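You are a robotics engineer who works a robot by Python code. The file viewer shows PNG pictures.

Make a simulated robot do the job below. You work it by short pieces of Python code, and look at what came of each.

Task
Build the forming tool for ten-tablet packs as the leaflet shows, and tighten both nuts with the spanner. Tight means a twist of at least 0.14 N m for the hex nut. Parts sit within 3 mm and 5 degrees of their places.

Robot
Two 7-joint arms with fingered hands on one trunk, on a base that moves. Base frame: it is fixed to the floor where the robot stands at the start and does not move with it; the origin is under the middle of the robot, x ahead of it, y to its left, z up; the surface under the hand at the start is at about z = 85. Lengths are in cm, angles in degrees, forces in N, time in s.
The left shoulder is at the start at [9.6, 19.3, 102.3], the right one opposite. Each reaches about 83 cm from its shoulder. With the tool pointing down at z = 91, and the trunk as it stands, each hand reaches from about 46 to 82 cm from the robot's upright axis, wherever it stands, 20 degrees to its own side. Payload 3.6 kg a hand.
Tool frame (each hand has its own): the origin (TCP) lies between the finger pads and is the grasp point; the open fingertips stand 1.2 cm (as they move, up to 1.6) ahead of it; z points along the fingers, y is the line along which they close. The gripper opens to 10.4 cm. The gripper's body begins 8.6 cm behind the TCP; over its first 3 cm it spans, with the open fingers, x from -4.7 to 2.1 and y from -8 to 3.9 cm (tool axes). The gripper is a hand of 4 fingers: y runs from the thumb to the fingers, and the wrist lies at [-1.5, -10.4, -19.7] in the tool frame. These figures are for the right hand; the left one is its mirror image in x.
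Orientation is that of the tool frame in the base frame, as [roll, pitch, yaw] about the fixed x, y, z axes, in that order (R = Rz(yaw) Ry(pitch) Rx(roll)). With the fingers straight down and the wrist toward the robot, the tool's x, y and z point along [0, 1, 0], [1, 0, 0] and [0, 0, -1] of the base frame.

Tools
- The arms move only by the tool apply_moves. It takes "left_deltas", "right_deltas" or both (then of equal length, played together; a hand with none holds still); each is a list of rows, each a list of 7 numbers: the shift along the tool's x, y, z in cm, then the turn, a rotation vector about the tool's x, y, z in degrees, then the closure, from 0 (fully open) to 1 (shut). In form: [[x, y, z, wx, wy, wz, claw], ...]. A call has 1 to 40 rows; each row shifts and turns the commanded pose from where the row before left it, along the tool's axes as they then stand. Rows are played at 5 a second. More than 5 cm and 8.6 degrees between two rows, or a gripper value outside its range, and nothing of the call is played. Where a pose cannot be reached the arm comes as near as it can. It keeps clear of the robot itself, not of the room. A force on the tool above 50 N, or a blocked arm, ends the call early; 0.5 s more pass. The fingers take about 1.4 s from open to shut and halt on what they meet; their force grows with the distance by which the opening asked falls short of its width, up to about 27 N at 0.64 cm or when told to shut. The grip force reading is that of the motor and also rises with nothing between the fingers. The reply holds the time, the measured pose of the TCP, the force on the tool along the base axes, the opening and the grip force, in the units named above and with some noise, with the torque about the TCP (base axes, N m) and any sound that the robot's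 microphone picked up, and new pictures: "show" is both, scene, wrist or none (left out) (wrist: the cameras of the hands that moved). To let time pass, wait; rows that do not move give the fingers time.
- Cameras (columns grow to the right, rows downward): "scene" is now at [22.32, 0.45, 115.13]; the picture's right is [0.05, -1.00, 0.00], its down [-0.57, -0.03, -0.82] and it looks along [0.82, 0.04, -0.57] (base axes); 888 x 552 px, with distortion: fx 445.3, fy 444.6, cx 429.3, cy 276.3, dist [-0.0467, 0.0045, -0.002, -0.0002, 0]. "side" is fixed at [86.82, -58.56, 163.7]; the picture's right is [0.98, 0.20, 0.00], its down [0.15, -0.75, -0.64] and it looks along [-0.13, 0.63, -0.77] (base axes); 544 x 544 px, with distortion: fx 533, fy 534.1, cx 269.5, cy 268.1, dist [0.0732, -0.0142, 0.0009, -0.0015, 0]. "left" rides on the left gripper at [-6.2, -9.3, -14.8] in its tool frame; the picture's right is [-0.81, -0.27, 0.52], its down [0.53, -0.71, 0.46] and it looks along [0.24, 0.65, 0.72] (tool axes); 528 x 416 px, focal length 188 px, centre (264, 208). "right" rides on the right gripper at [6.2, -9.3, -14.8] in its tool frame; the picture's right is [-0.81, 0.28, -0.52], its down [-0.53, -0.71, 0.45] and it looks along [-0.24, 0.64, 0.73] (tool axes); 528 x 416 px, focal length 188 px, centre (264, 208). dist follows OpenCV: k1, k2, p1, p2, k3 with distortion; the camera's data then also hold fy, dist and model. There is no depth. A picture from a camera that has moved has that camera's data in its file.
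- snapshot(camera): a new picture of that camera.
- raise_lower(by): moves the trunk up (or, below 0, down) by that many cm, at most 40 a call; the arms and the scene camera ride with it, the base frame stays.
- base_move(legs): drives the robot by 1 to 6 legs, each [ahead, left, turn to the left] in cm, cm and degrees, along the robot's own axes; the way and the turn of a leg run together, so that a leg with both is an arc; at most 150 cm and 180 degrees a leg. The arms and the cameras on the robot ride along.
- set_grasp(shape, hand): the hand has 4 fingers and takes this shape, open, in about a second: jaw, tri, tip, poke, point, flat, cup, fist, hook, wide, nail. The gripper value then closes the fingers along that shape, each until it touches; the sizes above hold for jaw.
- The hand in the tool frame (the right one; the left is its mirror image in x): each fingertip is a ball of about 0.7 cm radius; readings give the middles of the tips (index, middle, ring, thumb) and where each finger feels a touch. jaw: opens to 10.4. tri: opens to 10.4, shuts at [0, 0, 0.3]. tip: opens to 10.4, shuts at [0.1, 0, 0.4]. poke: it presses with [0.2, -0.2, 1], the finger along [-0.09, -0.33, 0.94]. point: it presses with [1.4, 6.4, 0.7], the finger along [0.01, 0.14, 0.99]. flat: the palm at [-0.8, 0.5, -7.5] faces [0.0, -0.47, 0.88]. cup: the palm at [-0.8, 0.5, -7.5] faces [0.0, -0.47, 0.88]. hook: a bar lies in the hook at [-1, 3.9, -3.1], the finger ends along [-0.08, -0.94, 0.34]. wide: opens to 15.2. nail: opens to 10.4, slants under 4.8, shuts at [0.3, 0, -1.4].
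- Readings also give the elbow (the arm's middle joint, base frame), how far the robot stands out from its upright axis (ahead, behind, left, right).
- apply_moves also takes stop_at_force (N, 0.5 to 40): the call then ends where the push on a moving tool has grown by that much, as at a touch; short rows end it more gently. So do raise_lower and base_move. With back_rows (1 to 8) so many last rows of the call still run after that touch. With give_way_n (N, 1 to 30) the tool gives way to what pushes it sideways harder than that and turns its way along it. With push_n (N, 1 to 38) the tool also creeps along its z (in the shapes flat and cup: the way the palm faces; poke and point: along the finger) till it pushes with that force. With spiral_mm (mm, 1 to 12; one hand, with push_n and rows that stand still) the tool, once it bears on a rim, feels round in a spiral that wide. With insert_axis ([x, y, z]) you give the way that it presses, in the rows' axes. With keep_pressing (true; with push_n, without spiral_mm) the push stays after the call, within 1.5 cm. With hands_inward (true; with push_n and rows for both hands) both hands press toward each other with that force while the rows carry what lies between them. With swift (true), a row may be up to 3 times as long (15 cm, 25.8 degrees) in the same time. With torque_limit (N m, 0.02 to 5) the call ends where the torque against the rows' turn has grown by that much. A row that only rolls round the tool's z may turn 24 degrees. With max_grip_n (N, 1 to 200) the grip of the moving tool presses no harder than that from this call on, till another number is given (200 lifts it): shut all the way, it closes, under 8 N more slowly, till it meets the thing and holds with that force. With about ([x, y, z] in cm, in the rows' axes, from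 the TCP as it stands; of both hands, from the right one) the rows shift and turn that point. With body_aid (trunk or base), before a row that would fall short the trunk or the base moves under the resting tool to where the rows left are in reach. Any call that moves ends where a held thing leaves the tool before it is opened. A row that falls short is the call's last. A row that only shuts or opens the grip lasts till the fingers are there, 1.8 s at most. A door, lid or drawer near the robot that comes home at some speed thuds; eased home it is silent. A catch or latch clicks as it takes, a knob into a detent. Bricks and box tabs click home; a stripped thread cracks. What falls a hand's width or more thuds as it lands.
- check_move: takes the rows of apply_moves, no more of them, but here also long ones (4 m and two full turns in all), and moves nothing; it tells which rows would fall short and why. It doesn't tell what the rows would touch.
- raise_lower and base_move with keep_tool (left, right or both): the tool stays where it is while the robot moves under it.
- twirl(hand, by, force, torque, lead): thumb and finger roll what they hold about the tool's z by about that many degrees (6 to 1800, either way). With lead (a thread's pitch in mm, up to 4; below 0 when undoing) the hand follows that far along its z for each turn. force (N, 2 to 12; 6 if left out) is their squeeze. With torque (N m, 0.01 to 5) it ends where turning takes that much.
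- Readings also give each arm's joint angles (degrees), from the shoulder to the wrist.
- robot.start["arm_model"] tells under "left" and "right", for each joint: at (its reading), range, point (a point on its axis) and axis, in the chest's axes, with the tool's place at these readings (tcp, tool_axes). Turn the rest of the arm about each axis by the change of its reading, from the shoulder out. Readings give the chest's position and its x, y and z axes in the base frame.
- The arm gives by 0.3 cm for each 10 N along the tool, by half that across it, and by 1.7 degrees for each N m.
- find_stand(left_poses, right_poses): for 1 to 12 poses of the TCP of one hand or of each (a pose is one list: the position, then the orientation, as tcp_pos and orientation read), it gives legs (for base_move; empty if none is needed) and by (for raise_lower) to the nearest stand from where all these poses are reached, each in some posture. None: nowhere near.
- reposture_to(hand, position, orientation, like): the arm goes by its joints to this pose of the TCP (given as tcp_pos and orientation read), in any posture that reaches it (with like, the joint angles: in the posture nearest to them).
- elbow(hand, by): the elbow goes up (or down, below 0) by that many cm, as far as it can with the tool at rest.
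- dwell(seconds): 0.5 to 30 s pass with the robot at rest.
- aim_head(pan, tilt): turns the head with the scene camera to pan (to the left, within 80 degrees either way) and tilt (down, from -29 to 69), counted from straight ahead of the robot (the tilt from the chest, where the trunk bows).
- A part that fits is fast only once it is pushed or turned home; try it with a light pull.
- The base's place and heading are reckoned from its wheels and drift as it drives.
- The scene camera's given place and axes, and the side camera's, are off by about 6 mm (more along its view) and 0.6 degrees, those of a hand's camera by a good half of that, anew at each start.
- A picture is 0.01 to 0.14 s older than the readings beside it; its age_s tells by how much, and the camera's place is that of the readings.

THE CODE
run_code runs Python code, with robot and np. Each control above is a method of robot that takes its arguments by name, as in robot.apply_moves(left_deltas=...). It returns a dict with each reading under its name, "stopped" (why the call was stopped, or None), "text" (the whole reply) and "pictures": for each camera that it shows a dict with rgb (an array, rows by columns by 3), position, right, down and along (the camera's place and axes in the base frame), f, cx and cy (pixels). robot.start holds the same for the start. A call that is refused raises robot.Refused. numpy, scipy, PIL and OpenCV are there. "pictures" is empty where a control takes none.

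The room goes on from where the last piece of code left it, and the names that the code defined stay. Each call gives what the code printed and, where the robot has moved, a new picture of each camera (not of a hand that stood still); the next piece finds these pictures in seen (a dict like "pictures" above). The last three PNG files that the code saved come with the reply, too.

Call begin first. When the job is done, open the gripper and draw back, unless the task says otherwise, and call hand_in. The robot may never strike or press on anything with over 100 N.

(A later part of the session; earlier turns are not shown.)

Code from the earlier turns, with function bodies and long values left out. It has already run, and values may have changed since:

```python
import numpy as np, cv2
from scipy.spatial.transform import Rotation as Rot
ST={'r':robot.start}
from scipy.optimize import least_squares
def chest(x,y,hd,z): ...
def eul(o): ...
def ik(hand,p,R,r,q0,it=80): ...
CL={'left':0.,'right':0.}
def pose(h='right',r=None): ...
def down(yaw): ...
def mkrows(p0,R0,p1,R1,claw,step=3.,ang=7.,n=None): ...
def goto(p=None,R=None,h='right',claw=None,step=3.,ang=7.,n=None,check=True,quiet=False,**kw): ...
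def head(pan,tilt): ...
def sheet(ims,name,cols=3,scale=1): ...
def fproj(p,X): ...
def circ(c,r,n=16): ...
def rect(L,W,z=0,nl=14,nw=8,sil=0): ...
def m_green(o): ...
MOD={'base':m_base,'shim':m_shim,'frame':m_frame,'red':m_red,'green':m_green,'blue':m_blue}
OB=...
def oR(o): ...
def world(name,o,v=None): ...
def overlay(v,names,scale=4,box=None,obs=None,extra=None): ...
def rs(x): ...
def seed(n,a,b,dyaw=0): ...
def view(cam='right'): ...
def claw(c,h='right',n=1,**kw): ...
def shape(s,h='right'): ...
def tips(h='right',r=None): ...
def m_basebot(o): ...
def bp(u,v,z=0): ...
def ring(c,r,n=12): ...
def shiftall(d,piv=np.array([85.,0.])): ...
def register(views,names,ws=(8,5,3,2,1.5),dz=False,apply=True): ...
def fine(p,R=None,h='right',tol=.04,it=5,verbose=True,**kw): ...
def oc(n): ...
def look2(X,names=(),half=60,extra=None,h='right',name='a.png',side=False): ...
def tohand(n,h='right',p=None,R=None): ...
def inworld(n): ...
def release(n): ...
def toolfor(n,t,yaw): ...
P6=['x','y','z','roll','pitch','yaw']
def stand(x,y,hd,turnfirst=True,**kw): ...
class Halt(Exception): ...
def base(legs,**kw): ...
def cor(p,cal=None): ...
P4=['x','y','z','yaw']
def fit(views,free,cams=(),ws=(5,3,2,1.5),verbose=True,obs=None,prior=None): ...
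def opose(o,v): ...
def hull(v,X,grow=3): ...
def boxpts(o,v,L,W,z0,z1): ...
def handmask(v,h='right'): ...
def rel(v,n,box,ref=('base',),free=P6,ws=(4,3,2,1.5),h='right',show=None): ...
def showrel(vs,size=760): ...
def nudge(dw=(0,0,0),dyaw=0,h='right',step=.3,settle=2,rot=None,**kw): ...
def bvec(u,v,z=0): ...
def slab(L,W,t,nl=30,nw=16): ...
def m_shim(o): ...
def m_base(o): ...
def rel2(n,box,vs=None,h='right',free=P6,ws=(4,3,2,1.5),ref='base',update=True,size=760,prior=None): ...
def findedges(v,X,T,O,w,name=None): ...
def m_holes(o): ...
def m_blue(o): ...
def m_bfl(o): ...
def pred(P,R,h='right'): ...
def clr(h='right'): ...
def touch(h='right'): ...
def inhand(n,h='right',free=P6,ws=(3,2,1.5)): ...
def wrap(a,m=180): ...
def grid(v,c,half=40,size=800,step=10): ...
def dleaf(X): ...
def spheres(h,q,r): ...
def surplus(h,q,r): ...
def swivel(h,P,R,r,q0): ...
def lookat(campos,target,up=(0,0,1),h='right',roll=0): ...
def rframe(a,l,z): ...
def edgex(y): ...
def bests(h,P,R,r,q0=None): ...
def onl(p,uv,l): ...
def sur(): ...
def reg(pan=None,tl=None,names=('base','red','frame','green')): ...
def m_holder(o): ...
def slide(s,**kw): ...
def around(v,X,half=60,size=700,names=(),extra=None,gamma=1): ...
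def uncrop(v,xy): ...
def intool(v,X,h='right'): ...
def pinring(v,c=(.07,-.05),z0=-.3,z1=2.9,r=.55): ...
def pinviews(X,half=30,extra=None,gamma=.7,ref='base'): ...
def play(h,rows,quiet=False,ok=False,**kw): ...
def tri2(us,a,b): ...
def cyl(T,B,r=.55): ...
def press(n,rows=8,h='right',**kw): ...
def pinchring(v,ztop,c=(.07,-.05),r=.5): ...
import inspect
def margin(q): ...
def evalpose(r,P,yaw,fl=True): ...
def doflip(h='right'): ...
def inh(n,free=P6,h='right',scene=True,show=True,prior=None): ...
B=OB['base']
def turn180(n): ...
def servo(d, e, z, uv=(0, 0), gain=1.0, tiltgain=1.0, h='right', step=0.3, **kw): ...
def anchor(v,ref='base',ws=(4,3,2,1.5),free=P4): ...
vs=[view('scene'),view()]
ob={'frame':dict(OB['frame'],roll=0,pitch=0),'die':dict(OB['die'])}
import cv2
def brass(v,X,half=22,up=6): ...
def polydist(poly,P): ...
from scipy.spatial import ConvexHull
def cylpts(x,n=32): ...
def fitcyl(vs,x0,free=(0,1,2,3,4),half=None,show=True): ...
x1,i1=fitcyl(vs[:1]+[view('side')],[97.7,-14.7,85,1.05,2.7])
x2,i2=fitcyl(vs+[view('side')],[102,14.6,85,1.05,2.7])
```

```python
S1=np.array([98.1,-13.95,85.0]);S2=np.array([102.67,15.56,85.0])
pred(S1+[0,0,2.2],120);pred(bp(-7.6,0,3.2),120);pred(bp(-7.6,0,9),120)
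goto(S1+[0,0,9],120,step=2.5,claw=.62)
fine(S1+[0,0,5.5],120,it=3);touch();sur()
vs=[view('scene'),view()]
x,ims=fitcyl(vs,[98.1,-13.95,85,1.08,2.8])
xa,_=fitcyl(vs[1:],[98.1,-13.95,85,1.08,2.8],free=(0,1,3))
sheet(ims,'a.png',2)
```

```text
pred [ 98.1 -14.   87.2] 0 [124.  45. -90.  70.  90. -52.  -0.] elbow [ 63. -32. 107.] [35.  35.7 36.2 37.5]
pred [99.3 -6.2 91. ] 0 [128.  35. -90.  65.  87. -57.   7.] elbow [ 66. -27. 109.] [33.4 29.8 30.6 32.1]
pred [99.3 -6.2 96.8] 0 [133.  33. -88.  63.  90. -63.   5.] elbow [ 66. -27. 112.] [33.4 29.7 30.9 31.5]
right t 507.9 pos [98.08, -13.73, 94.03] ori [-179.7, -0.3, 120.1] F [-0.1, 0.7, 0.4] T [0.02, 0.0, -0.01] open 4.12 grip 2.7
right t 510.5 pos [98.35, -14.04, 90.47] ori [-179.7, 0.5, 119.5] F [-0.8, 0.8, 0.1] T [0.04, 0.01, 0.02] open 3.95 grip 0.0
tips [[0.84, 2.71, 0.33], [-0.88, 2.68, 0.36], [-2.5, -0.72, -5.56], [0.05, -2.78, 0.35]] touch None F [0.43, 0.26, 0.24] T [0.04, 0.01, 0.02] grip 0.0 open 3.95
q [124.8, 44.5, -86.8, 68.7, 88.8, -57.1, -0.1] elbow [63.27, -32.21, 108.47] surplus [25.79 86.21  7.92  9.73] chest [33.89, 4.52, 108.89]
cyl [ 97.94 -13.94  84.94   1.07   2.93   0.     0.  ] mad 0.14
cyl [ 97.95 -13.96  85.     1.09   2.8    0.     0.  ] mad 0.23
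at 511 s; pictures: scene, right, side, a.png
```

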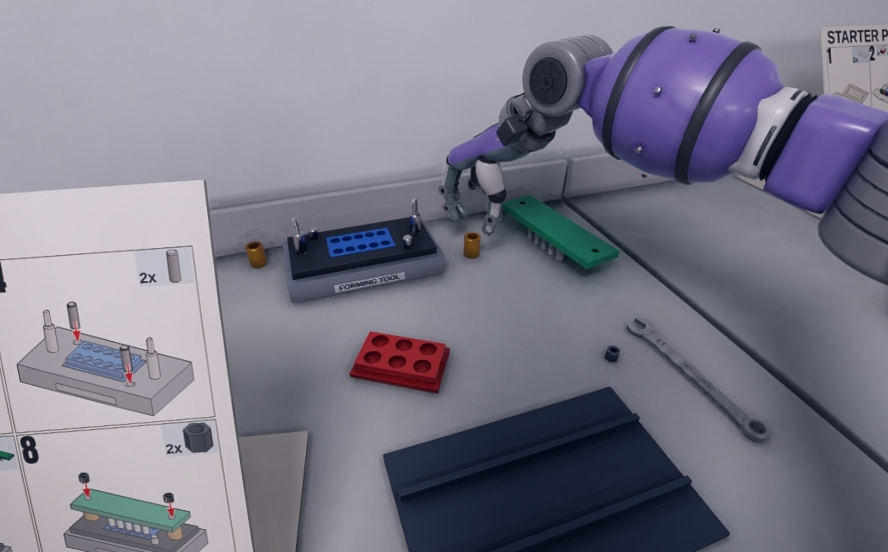

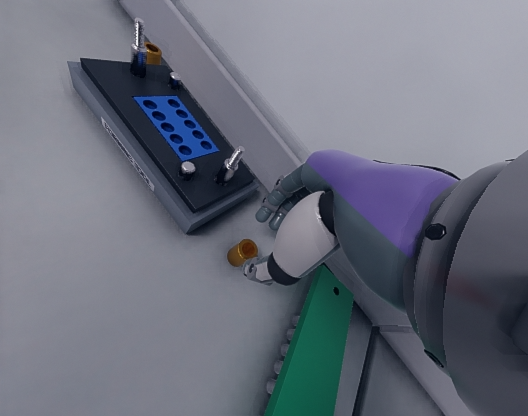

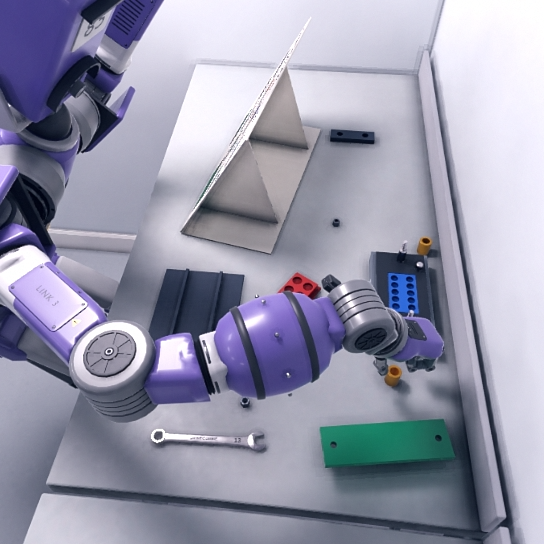

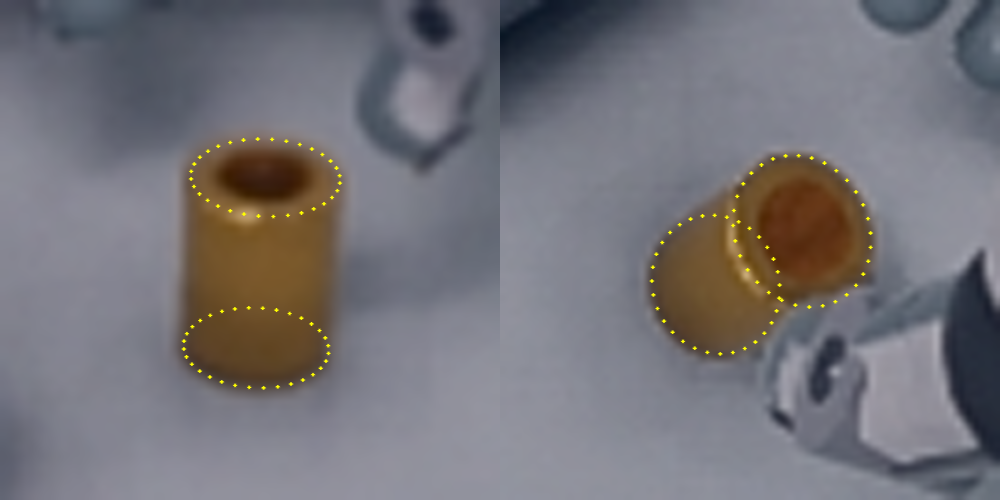

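```python
S1=np.array([97.94,-13.95,85.0])
def glide(P,R=None,step=.4,h='right',**kw):
    p,R0=pose(h)
    if R is None: R=R0
    elif np.ndim(R)==0: R=down(R)
    return play(h,mkrows(p,R0,np.array(P,float),R,CL[h],step,2)+[[0,0,0,0,0,0,CL[h]]]*2,**kw)
R=down(120);G=S1-R[:,1]*.12
glide(G+[0,0,4.0],R)
glide(G+[0,0,2.2],R,stop_at_force=2.5)
claw(.72,n=2,max_grip_n=8);touch()
claw(1,n=3,max_grip_n=8);touch()
nudge([0,0,1.2],step=.3);touch()
vs=[view('scene'),view()]
x,ims=fitcyl(vs,[97.94,-13.95,86.2,1.08,2.85],free=(0,1,2));p,R=pose();print(R.T@(x[:3]-p))
sheet(ims,'a.png',2)
```

```text
right t 511.9 pos [97.67, -14.05, 88.96] ori [179.8, -0.3, 120.3] F [-0.4, -0.3, -0.3] T [0.0, -0.02, 0.01] open 3.95 grip 0.1
right t 513.5 pos [97.88, -13.95, 87.17] ori [-179.8, 0.1, 120.1] F [0.9, 0.2, 0.7] T [0.03, -0.03, 0.02] open 3.95 grip 0.0
right t 514.6 pos [97.89, -13.95, 87.19] ori [-179.8, 0.1, 120.1] F [-0.6, 0.8, -0.4] T [-0.02, 0.0, 0.0] open 2.84 grip 0.1
tips [[0.88, 2.07, 0.39], [-0.92, 2.06, 0.36], [-2.5, -0.72, -5.56], [-0.02, -2.17, 0.28]] touch None F [-0.01, -0.16, 0.21] T [-0.02, 0.0, 0.0] grip 0.1 open 2.84
right t 516.1 pos [97.89, -13.95, 87.16] ori [-179.8, 0.1, 120.1] F [-0.5, 0.7, -0.4] T [-0.02, 0.0, 0.05] open 1.78 grip 6.2
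tips [[0.8, 1.51, 0.45], [-0.88, 1.43, 0.34], [-2.48, -0.75, -6.1], [-0.01, -1.62, 0.27]] touch [[0.49, 1.06, 0.47], [-0.75, 1.0, 0.25], None, [0.08, -1.01, 0.32]] F [-0.2, 0.19, 0.22] T [-0.02, 0.0, 0.05] grip 6.2 open 1.78
right t 517.7 pos [97.76, -13.94, 88.52] ori [-179.8, 0.1, 120.1] F [0.3, 0.1, -0.8] T [-0.02, -0.01, -0.01] open 1.64 grip 7.8
tips [[0.8, 1.51, 0.45], [-0.96, 1.54, 0.37], [-2.56, -0.42, -6.61], [-0.01, -1.62, 0.27]] touch [[0.52, 1.04, 0.35], [-0.78, 1.17, 0.46], None, [0.17, -1.05, 0.31]] F [-0.31, 0.21, -0.83] T [-0.02, -0.01, -0.01] grip 7.8 open 1.64
cyl [ 97.99 -13.76  86.31   1.08   2.85   0.     0.  ] mad 0.41
[0.04 0.3  2.21]
at 518 s; pictures: scene, right, side, a.png
```

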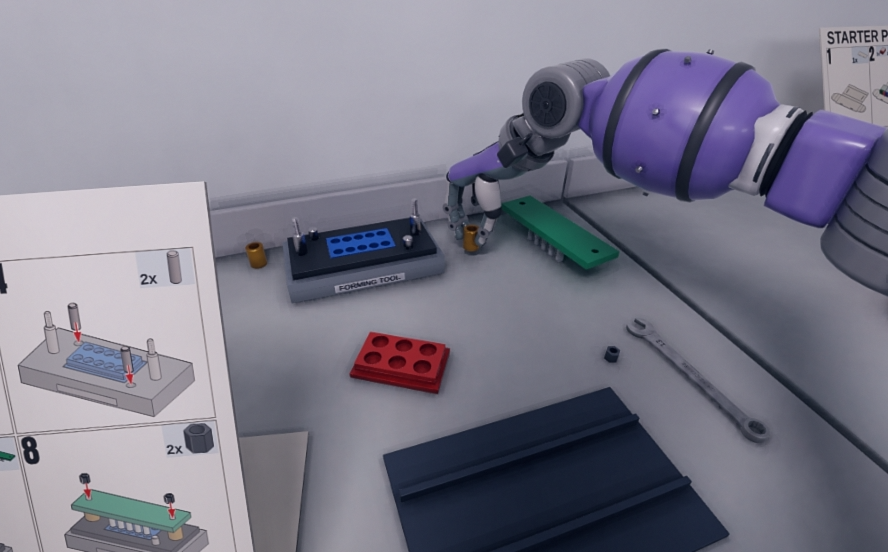

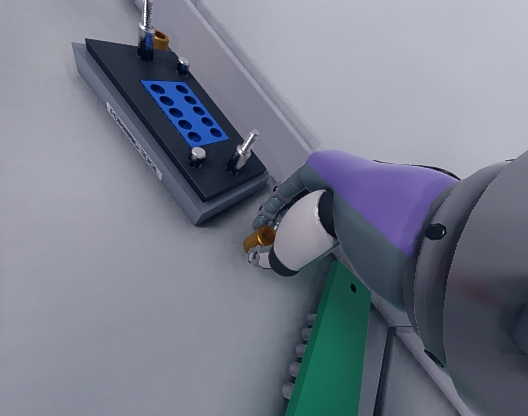

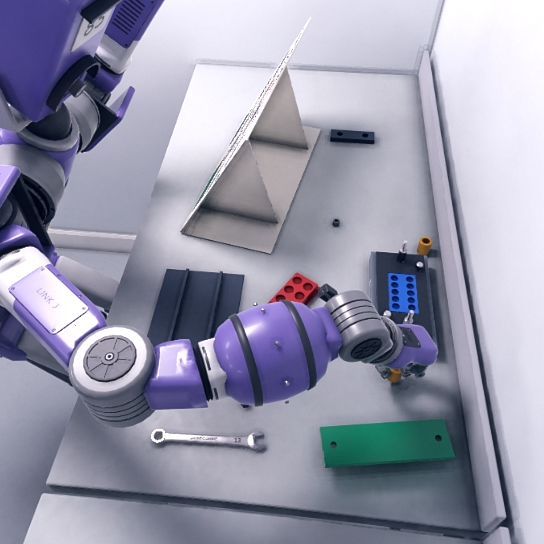

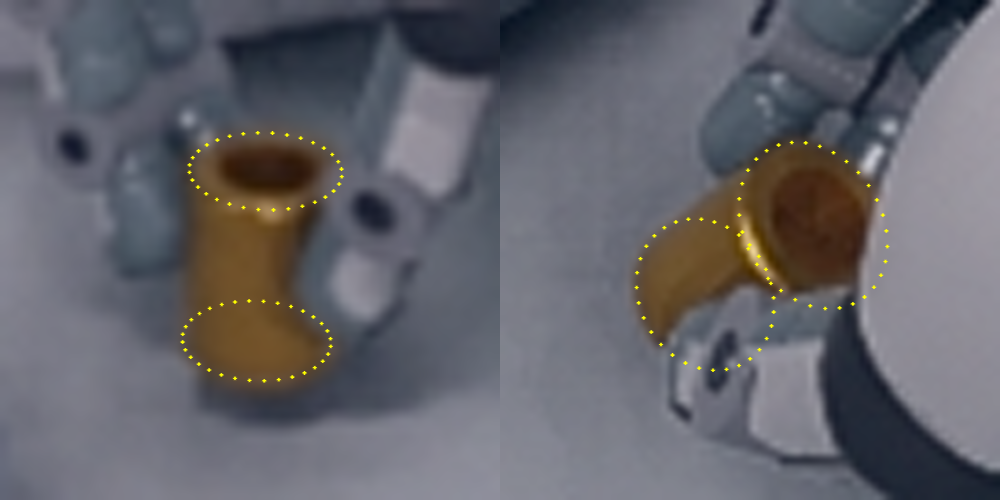

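```python
def m_asm(o):
    return rect(18.36,8.79,0,24,12,sil=1)+rect(8.47,4.82,0,14,8)+[circ((i*1.541,s*1.346,0),.61,10) for i in (-2,-1,0,1,2) for s in (1,-1)]
MOD['asm']=m_asm
OB['asm']=dict(x=OB['base']['x'],y=OB['base']['y'],z=OB['base']['z']+1.0,yaw=OB['base']['yaw'])
def anch(vs=None,h='right',ref='asm',extra=None):
    vs=vs or [view('scene'),view(h)];us=[]
    for v in vs:
        v['mask']=handmask(v,h)
        if extra is not None: v['mask']=v['mask']|extra(v)
        us.append(anchor(v,ref));print('  anchor',v['cam'],us[-1]['moved'])
    return us
def post(u): return np.vstack([ring(bp(u,0,5.85),.4),ring(bp(u,0,3.6),.68)])
def sleeveview(u,x0,free=(0,1,2)):
    us=anch();x,ims=fitcyl(us,x0,free=free)
    Rb=oR(OB['base']);d=Rb.T@(x[:3]-bp(u,0,0));print('bottom rel. to post (u,v,z)',d)
    sheet([around(v,bp(u,0,d[2]),34 if v['cam']=='scene' else 46,760,extra=np.vstack([cylpts(x),post(u)]),gamma=.7) for v in us],'a.png',2);ST['us']=us
    return x,d
p,R=pose();off=R@np.array([0,.15,2.2])
goto([p[0],p[1],96.5],step=1.5)
glide(bp(-7.6,0,6.4)-off,step=1)
p,R=pose();x,d=sleeveview(-7.6,list(p+off)+[1.08,2.85]);touch()
```

```text
right t 519.3 pos [97.98, -13.93, 96.41] ori [-179.8, 0.0, 120.0] F [0.2, -0.9, 0.2] T [0.04, -0.01, 0.0] open 1.65 grip 7.8
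right t 521.7 pos [99.15, -6.42, 96.37] ori [-179.8, 0.1, 120.0] F [-0.4, 0.7, 0.2] T [0.01, 0.0, -0.03] open 1.49 grip 7.7
  anchor scene (array([ 0.08,  0.03, -0.01]), -0.26, [(182, 0.16)])
  anchor right (array([ 0.13, -0.08,  0.08]), -0.14, [(182, 0.13)])
cyl [99.29 -6.25 94.13  1.08  2.85  0.    0.  ] mad 0.95
bottom rel. to post (u,v,z) [-0.03  0.01  6.32]
tips [[0.86, 1.48, 0.34], [-0.96, 1.54, 0.37], [-2.56, -0.42, -6.61], [0.02, -1.69, 0.34]] touch [[0.59, 0.92, 0.38], [-0.69, 1.01, 0.4], None, [-0.02, -1.03, 0.31]] F [-0.32, 0.15, -0.74] T [0.01, 0.0, -0.03] grip 7.7 open 1.49
at 522 s; pictures: scene, right, side, a.png
```

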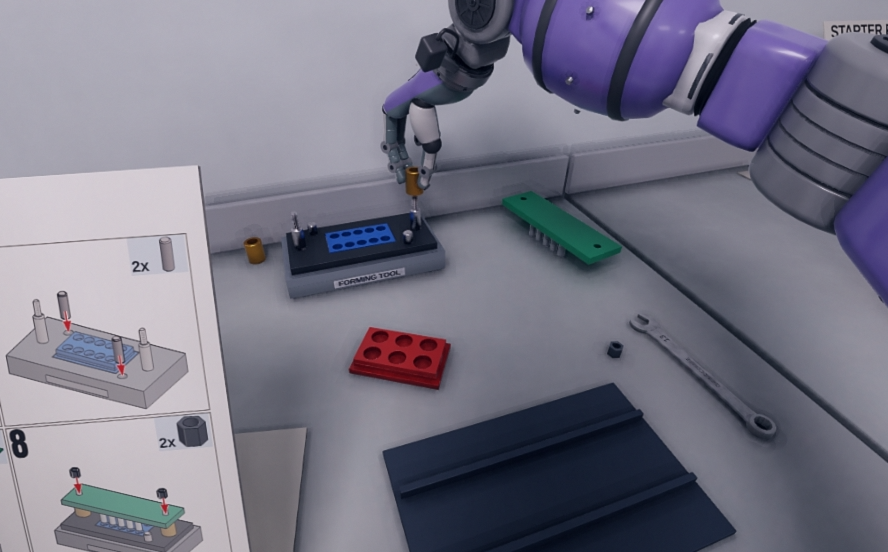

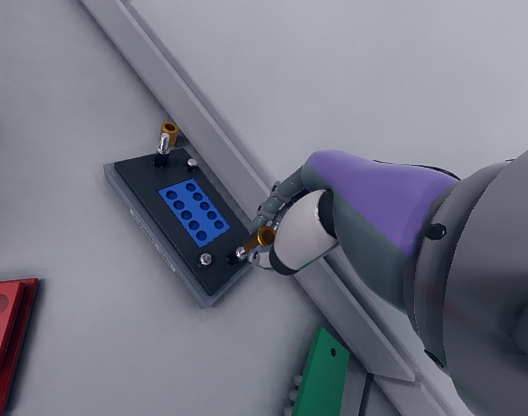

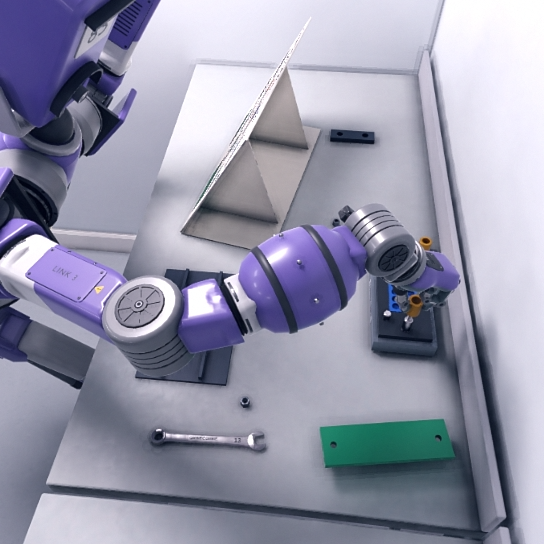

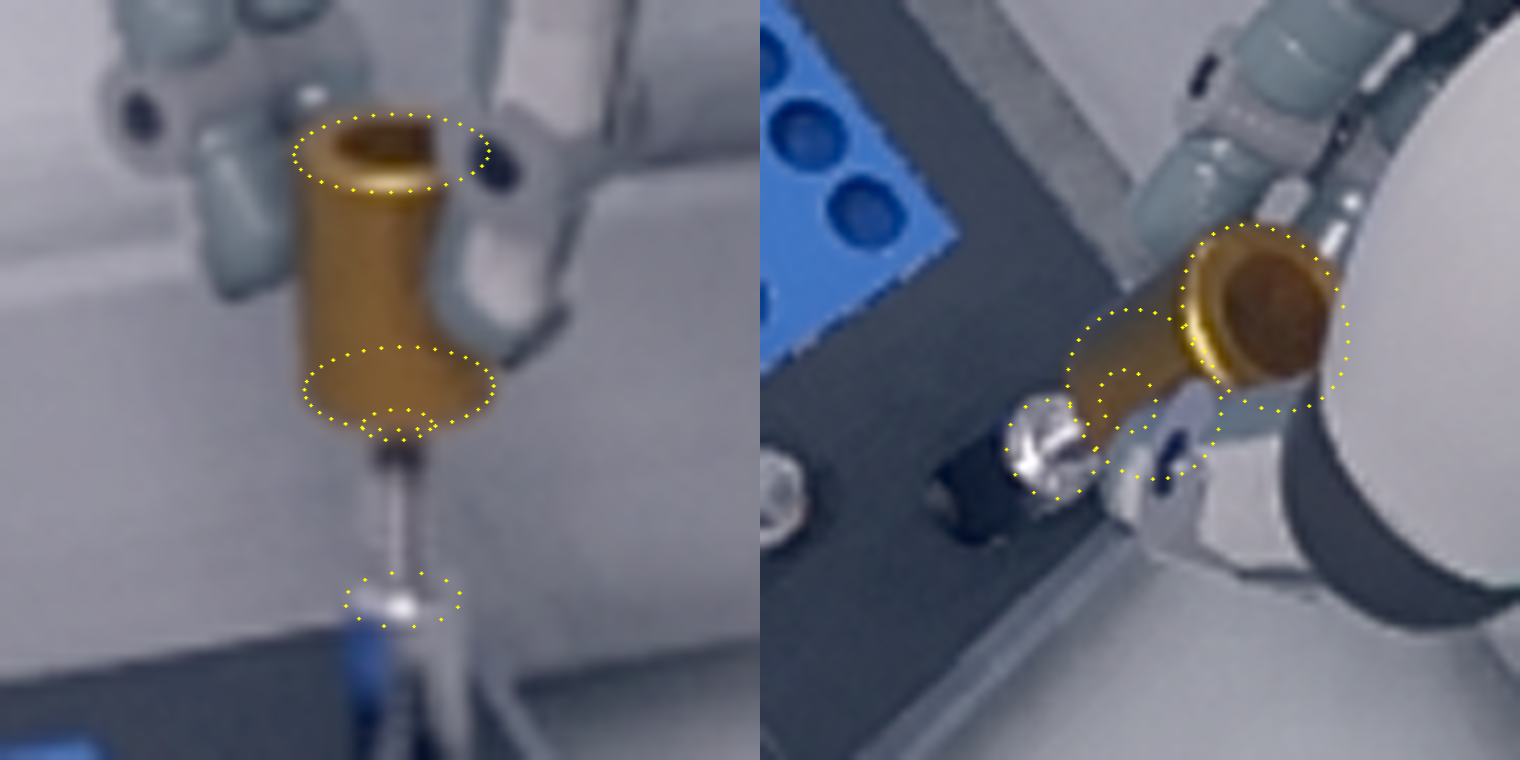

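```python
r=nudge([0,0,-2.3],step=.2,stop_at_force=2,ok=True)
if not r['stopped']:
    r=nudge([0,0,-3.1],step=.15,stop_at_force=2.5,ok=True)
p,R=pose();x,d=sleeveview(-7.6,list(p+off)+[1.08,2.85]);touch()
```

```text
right t 524.7 pos [99.08, -6.4, 94.15] ori [-179.8, 0.1, 120.1] F [-0.6, 0.4, -1.4] T [0.04, -0.01, -0.01] open 1.48 grip 7.3
STOPPED: stopped in row 23 (right hand): the force on the tool changed by as much as was asked; the commanded pose now lies on the row's line, as far along as the tool got
right t 529.8 pos [99.07, -6.3, 91.22] ori [-179.8, 0.1, 120.1] F [-0.5, 0.6, 0.6] T [0.0, -0.04, 0.02] open 1.7 grip 7.9
  anchor scene (array([0.06, 0.01, 0.  ]), -0.18, [(173, 0.15)])
  anchor right (array([ 0.06,  0.08, -0.05]), -0.19, [(174, 0.17)])
cyl [100.01  -7.09  89.88   1.08   2.85   0.     0.  ] mad 6.63
bottom rel. to post (u,v,z) [-0.93 -0.64  2.06]
tips [[0.77, 1.41, 0.34], [-0.96, 1.54, 0.37], [-2.56, -0.42, -6.61], [0.02, -1.69, 0.34]] touch [[0.55, 1.08, 0.42], [-0.67, 1.0, 0.35], None, [0.13, -1.03, 0.32]] F [-0.61, -0.64, 1.46] T [0.0, -0.04, 0.02] grip 7.9 open 1.7
at 530 s; pictures: scene, right, side, a.png
```

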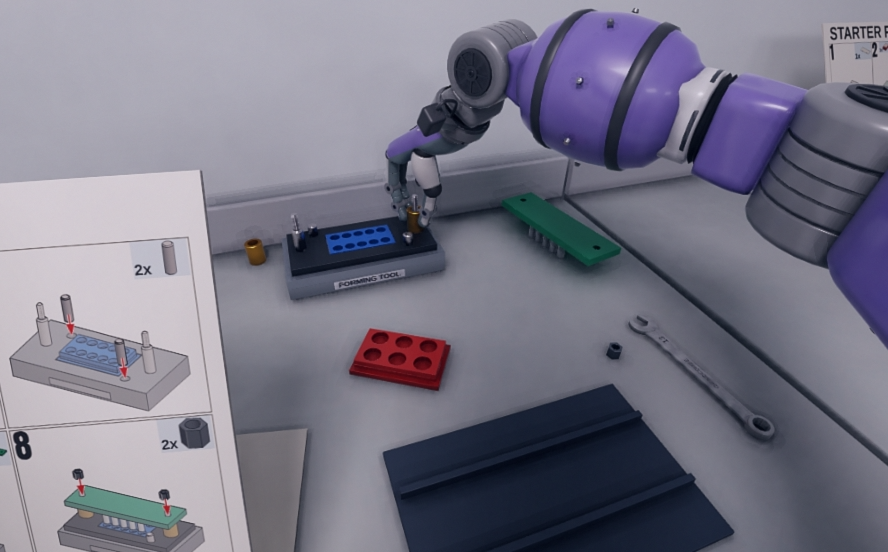

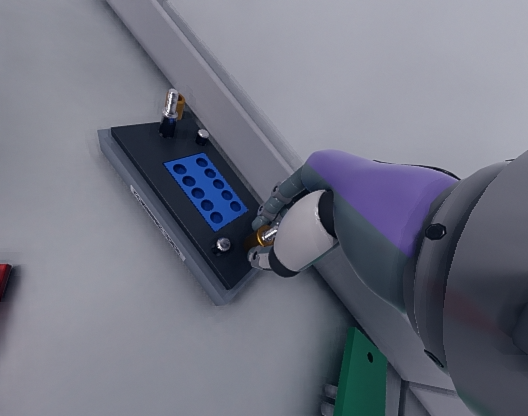

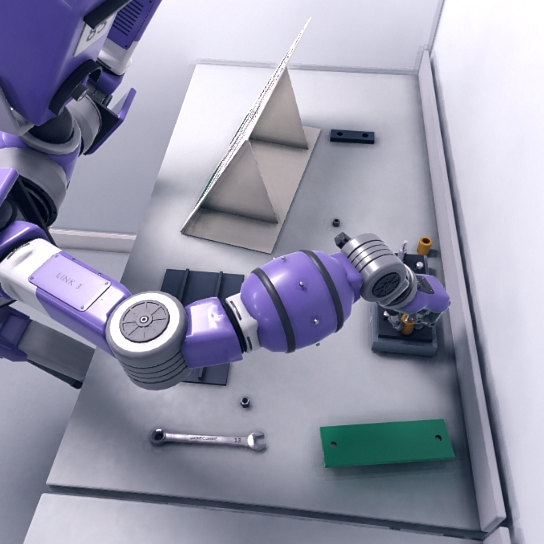

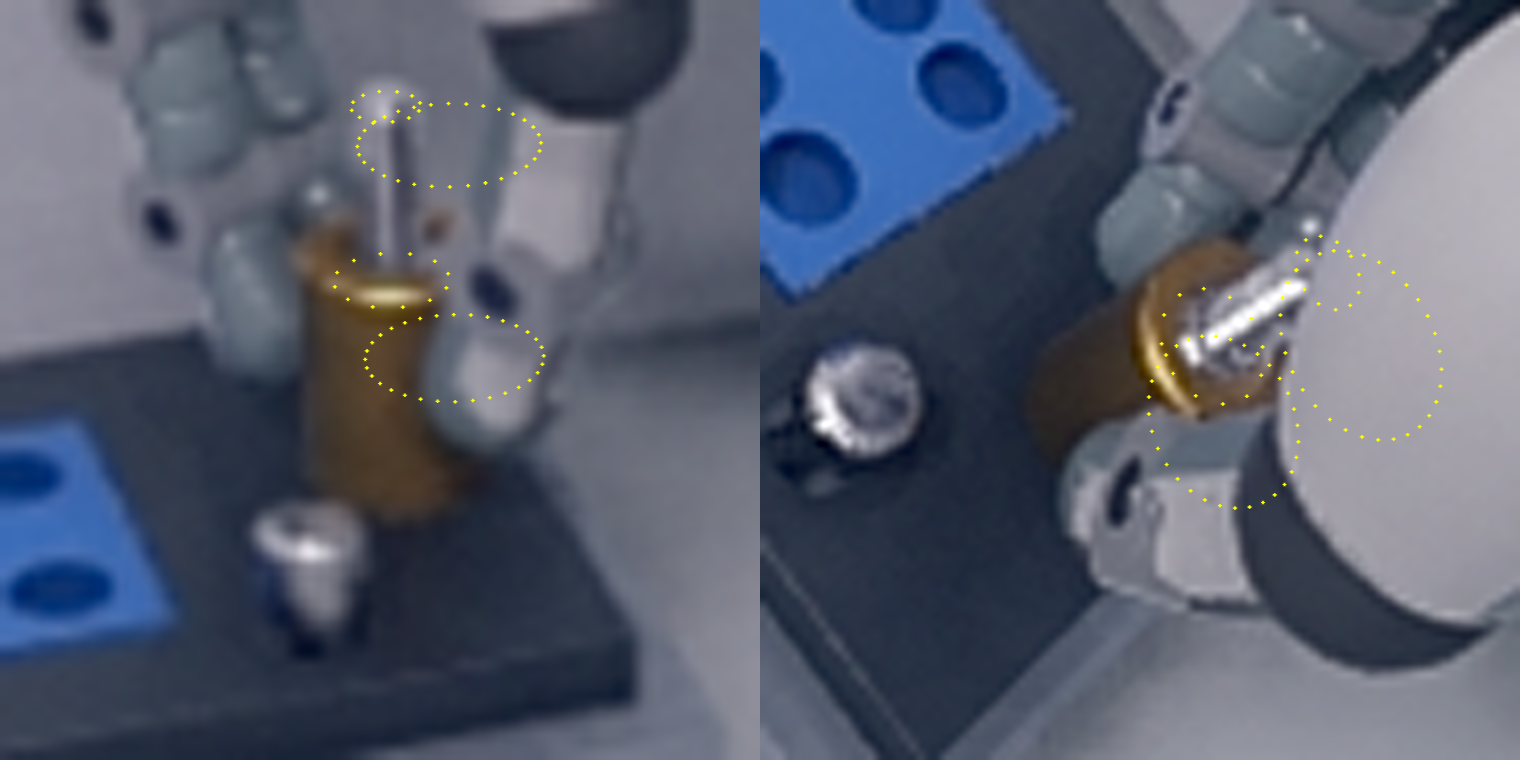

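```python
claw(.66,n=3);touch()
nudge([0,0,6],step=.8,stop_at_force=3)
v=view('scene');vs=anch([v])
# upstand front foot near the left sleeve
sheet([around(vs[0],np.array([104,12,87.]),70,1100,extra=np.array([[x,y,85.] for x in (104,105,106,107,108) for y in (13,16,19)]),gamma=.8)],'a.png',1)
for yw in (95,110,130,150):
    print(yw)
    for P in (S2+[0,0,2.2],S2+[0,0,11],bp(7.6,0,3.3),bp(7.6,0,8.6)):
        q,e,o=ik('right',np.array(P),down(yw),ST['r'],ST['r']['right_joint angles']);print('  ',P,round(e,2),q.round(),surplus('right',q,ST['r']))
```

```text
right t 531.5 pos [99.07, -6.29, 91.19] ori [-179.8, 0.1, 120.1] F [-0.6, 0.1, -0.5] T [0.01, 0.01, -0.02] open 3.54 grip 0.0
tips [[0.76, 2.37, 0.3], [-0.89, 2.42, 0.33], [-2.44, -0.8, -5.67], [0.01, -2.41, 0.33]] touch None F [0.07, -0.07, 0.58] T [0.01, 0.01, -0.02] grip 0.0 open 3.54
right t 534.6 pos [99.17, -6.25, 97.11] ori [-179.8, 0.1, 120.1] F [-1.3, 0.0, 0.6] T [-0.01, 0.01, -0.02] open 3.53 grip 0.2
  anchor scene (array([0.06, 0.01, 0.  ]), -0.25, [(181, 0.15)])
95
   [102.67  15.56  87.2 ] 0.92 [124. -13. -96.  17.  75. -56.  37.] [ 3.5  55.76  1.92  6.3 ]
   [102.67  15.56  96.  ] 1.72 [132. -20. -95.   3.  83. -62.  26.] [ 0.18 55.98  2.49 14.63]
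   [97.93  8.92 91.12] 0 [131.  12. -96.  62.  68. -67.  56.] [ 8.66 61.46  6.4  10.41]
   [97.93  8.92 96.42] 0 [136.  11. -94.  59.  72. -71.  52.] [ 8.84 61.46  6.39 15.71]
110
   [102.67  15.56  87.2 ] 0.63 [123. -14. -88.  11.  81. -52.  13.] [ 3.88 58.15  1.35  6.52]
   [102.67  15.56  96.  ] 1.44 [132. -18. -88.   2.  87. -60.   6.] [ 1.45 58.37  2.05 14.69]
   [97.93  8.92 91.12] 0 [130.  15. -93.  62.  74. -60.  38.] [10.67 64.07  6.13 10.41]
   [97.93  8.92 96.42] 0 [134.  14. -91.  60.  77. -65.  35.] [10.75 64.07  6.12 15.71]
130
   [102.67  15.56  87.2 ] 2.07 [123. -15. -83.   2.  96. -53. -22.] [ 3.41 61.7   2.4   5.65]
   [102.67  15.56  96.  ] 2.41 [130.  -5. -84.  22.  93. -60.  -8.] [ 7.45 61.83  2.77 14.21]
   [97.93  8.92 91.12] 0 [127.  16. -87.  56.  86. -58.   7.] [13.33 67.46  5.87 10.42]
   [97.93  8.92 96.42] 0 [131.  15. -85.  53.  88. -63.   5.] [13.28 67.46  5.87 15.72]
150
   [102.67  15.56  87.2 ] 3.71 [121.  -0. -84.  27. 103. -54. -33.] [10.87 61.34  4.43  5.64]
   [102.67  15.56  96.  ] 4.16 [129.  -1. -80.  25. 102. -63. -31.] [ 9.58 61.44  4.7  13.82]
   [97.93  8.92 91.12] 0 [124.  12. -80.  42.  99. -63. -28.] [14.61 66.92  5.81 10.42]
   [97.93  8.92 96.42] 0 [130.   9. -79.  37. 101. -68. -28.] [14.13 66.92  5.81 15.72]
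at 535 s; pictures: scene, right, side, a.png
```

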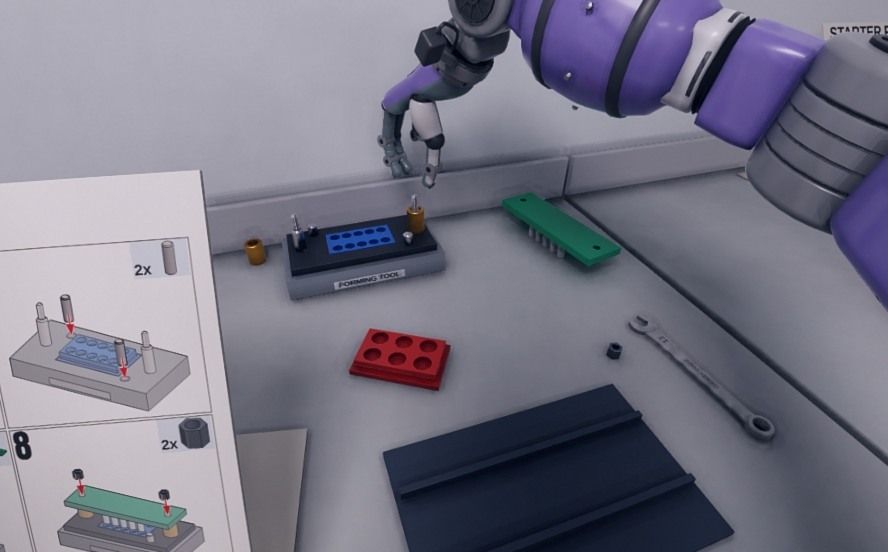

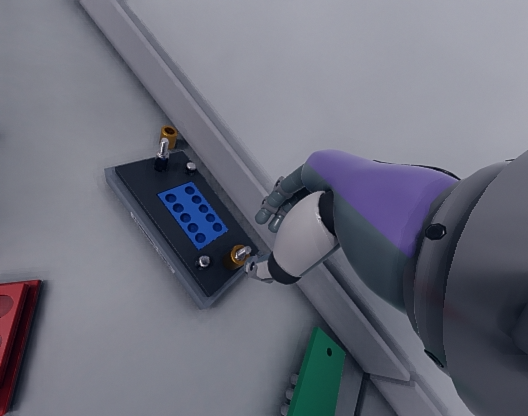

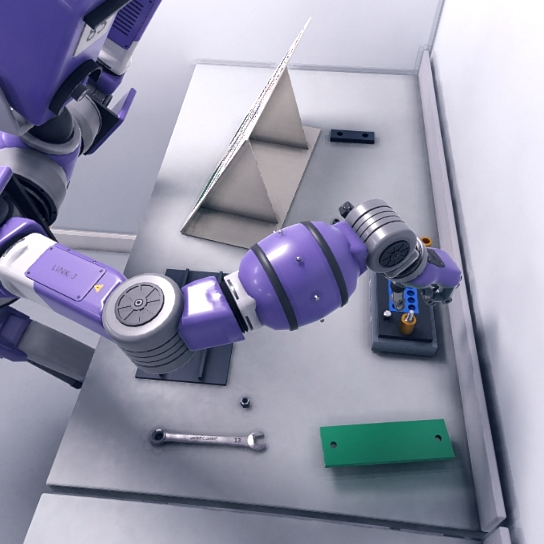

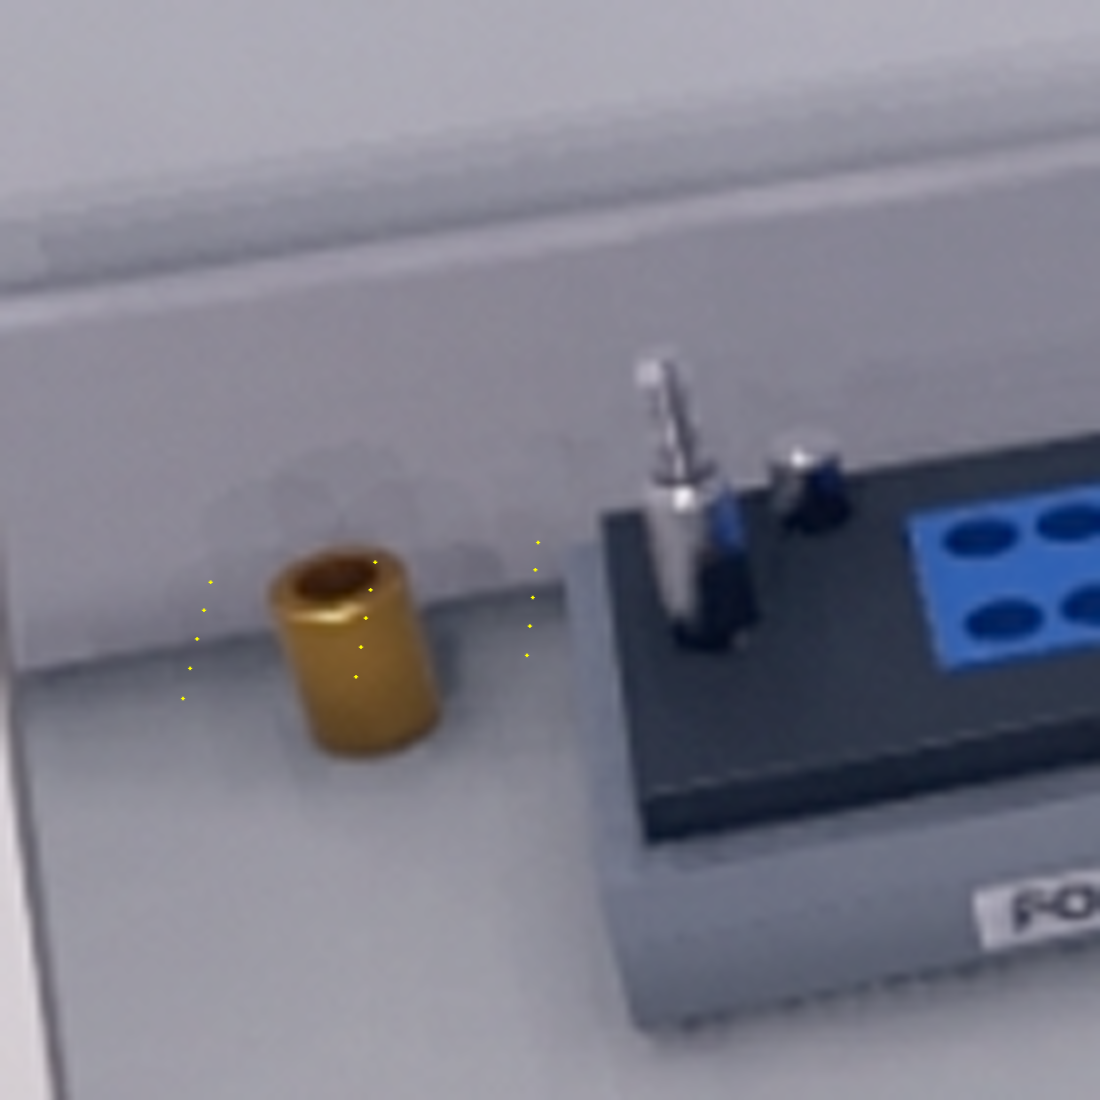

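```python
def lean(yaw,th): return down(yaw)@Rot.from_euler('y',-th,degrees=True).as_matrix()
print(lean(165,14)@[0,0,-1])
for S in [(28,1.3,25,108),(28,1.3,20,108),(28,1.3,32,108)]:
    r=chest(*S);print(S)
    for P,R in [(S2+[0,0,2.2],lean(165,14)),(S2+[0,0,10],lean(165,14)),(bp(7.6,0,3.3),down(150)),(bp(7.6,0,9),down(150)),((97.7,-25.8,88.4),down(195)),((97.7,-25.8,97),down(195)),(bp(0,0,5),down(95)),((84.7,20,86.4),down(150)),((75.9,-23,86.4),down(120))]:
        e=evalpose(r,P,R);print('   ',np.round(P,1),None if e is None else (round(e[1]),surplus('right',e[3],r).round(1),e[3].round()))
```

```text
[-0.23  0.06  0.97]
(28, 1.3, 25, 108)
    [102.7  15.6  87.2] (52, array([15.1, 59.6,  2.6,  6.5]), array([118.,  31., -77.,  54.,  87., -57., -34.]))
    [102.7  15.6  95. ] (44, array([14. , 59.6,  2.6, 14.3]), array([126.,  29., -74.,  51.,  88., -65., -34.]))
    [97.9  8.9 91.1] (22, array([16.6, 66.9,  5.8, 10.4]), array([ 148.,   43., -125.,   73.,  123.,  -43.,  -17.]))
    [97.9  8.9 96.8] (44, array([15.7, 66.9,  5.8, 15. ]), array([125.,  44., -72.,  71.,  90., -71., -10.]))
    [ 97.7 -25.8  88.4] None
    [ 97.7 -25.8  97. ] None
    [98.6  1.4 92.8] (35, array([15.6, 69.1,  6.4, 12.1]), array([124.,  53., -80.,  91.,  59., -80.,  58.]))
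    [84.7 20.  86.4] (45, array([ 5.9, 54.6, 17.9,  5.7]), array([117.,  40., -81.,  99.,  69., -61.,  27.]))
    [ 75.9 -23.   86.4] (11, array([29. , 87. , 30.9,  5.7]), array([ 98., 124., -78., 133.,  89., -37.,   8.]))
(28, 1.3, 20, 108)
    [102.7  15.6  87.2] (42, array([14.2, 59.6,  2.6,  6.5]), array([119.,  20., -76.,  44.,  89., -57., -39.]))
    [102.7  15.6  95. ] (39, array([12.8, 59.6,  2.6, 14.3]), array([126.,  19., -74.,  41.,  89., -65., -39.]))
    [97.9  8.9 91.1] (50, array([16.6, 66.9,  5.8, 10.4]), array([120.,  37., -74.,  67.,  89., -65., -12.]))
    [97.9  8.9 96.8] (44, array([15.7, 66.9,  5.8, 15.2]), array([126.,  35., -72.,  64.,  90., -71., -12.]))
    [ 97.7 -25.8  88.4] None
    [ 97.7 -25.8  97. ] None
    [98.6  1.4 92.8] (36, array([15.4, 69.1,  6.4, 12.1]), array([125.,  45., -81.,  86.,  59., -79.,  56.]))
    [84.7 20.  86.4] (50, array([ 5.9, 54.6, 17.9,  5.7]), array([118.,  32., -82.,  94.,  70., -61.,  25.]))
    [ 75.9 -23.   86.4] (11, array([29. , 88.2, 30.9,  5.7]), array([ 91., 117., -69., 133.,  86., -37.,  13.]))
(28, 1.3, 32, 108)
    [102.7  15.6  87.2] (52, array([15.9, 59.6,  2.6,  6.5]), array([118.,  44., -78.,  64.,  87., -56., -30.]))
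    [102.7  15.6  95. ] (45, array([15. , 59.6,  2.6, 14.3]), array([125.,  42., -75.,  62.,  88., -65., -30.]))
    [97.9  8.9 91.1] (22, array([16.6, 66.9,  5.8, 10.4]), array([ 148.,   56., -119.,   80.,  111.,  -47.,  -11.]))
    [97.9  8.9 96.8] (44, array([15.7, 66.9,  5.8, 14.7]), array([125.,  56., -72.,  78.,  91., -71.,  -8.]))
    [ 97.7 -25.8  88.4] None
    [ 97.7 -25.8  97. ] None
    [98.6  1.4 92.8] (34, array([15.8, 69.1,  6.4, 12.1]), array([123.,  65., -79.,  97.,  60., -81.,  58.]))
    [84.7 20.  86.4] (38, array([ 5.9, 54.6, 17.9,  5.7]), array([116.,  51., -81., 106.,  69., -61.,  30.]))
    [ 75.9 -23.   86.4] (11, array([26.8, 85.1, 30.9,  5.7]), array([133., 135., -94., 133.,  87., -58.,   0.]))
at 535 s; pictures: none, as the robot has not moved
```

```python
goto([92,-20,102],125,step=3)
stand(28,1.3,25)
sur()
def reg(pan=None,tl=None,names=('asm','red','green')):
    if pan is not None: head(pan,tl)
    robot.dwell(seconds=.5);v=view('scene');v['mask']=handmask(v)
    P0=np.array([OB['asm']['x'],OB['asm']['y']]);y0=OB['asm']['yaw']
    d=register([v],list(names))
    P1=np.array([OB['asm']['x'],OB['asm']['y']]);Rz=eul([0,0,OB['asm']['yaw']-y0])[:2,:2]
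    for k in PTS: PTS[k][:2]=P1+Rz@(PTS[k][:2]-P0)
    return v,d
PTS={'S2':S2.copy()}
v,d=reg(-28,30);print(PTS,OB['asm'],OB['base'])
sheet([overlay(v,['asm','red','green'],1400)],'a.png',1)
```

```text
right t 536.3 pos [91.98, -19.92, 102.08] ori [179.8, 0.2, 125.1] F [-0.8, -0.6, 0.2] T [0.01, -0.02, -0.01] open 3.53 grip 0.0
base [27.61, 1.41, 25.6] None 538.8 [34.2, 4.25, 108.45] [96.8, 1.08, 101.96]
q [134.7, 56.4, -79.1, 77.6, 96.3, -73.7, -7.4] elbow [71.87, -26.55, 111.45] surplus [18.12 74.81  7.55 16.17] chest [34.2, 4.25, 108.45]
drift [0.04 0.31 0.27] n 319 mad 0.16
{'S2': array([102.64,  15.95,  85.  ])} {'x': 98.64499554455651, 'y': 1.7236269062035645, 'z': 88.81653088867782, 'yaw': 95.40390708692648} {'x': 98.64499554455651, 'y': 1.7236269062035645, 'z': 87.81653088867782, 'yaw': 95.40390708692648, 'L': 19.97166299954141, 'W': 10.457488054168788, 'pl': 9.273103029424197, 'pw': 5.883491470476962, 'da': 5.694237503548189, 'db': 3.0998425589558907, 'dr': 0.5947572521426665}
at 540 s; pictures: scene, right, left, side, a.png
```

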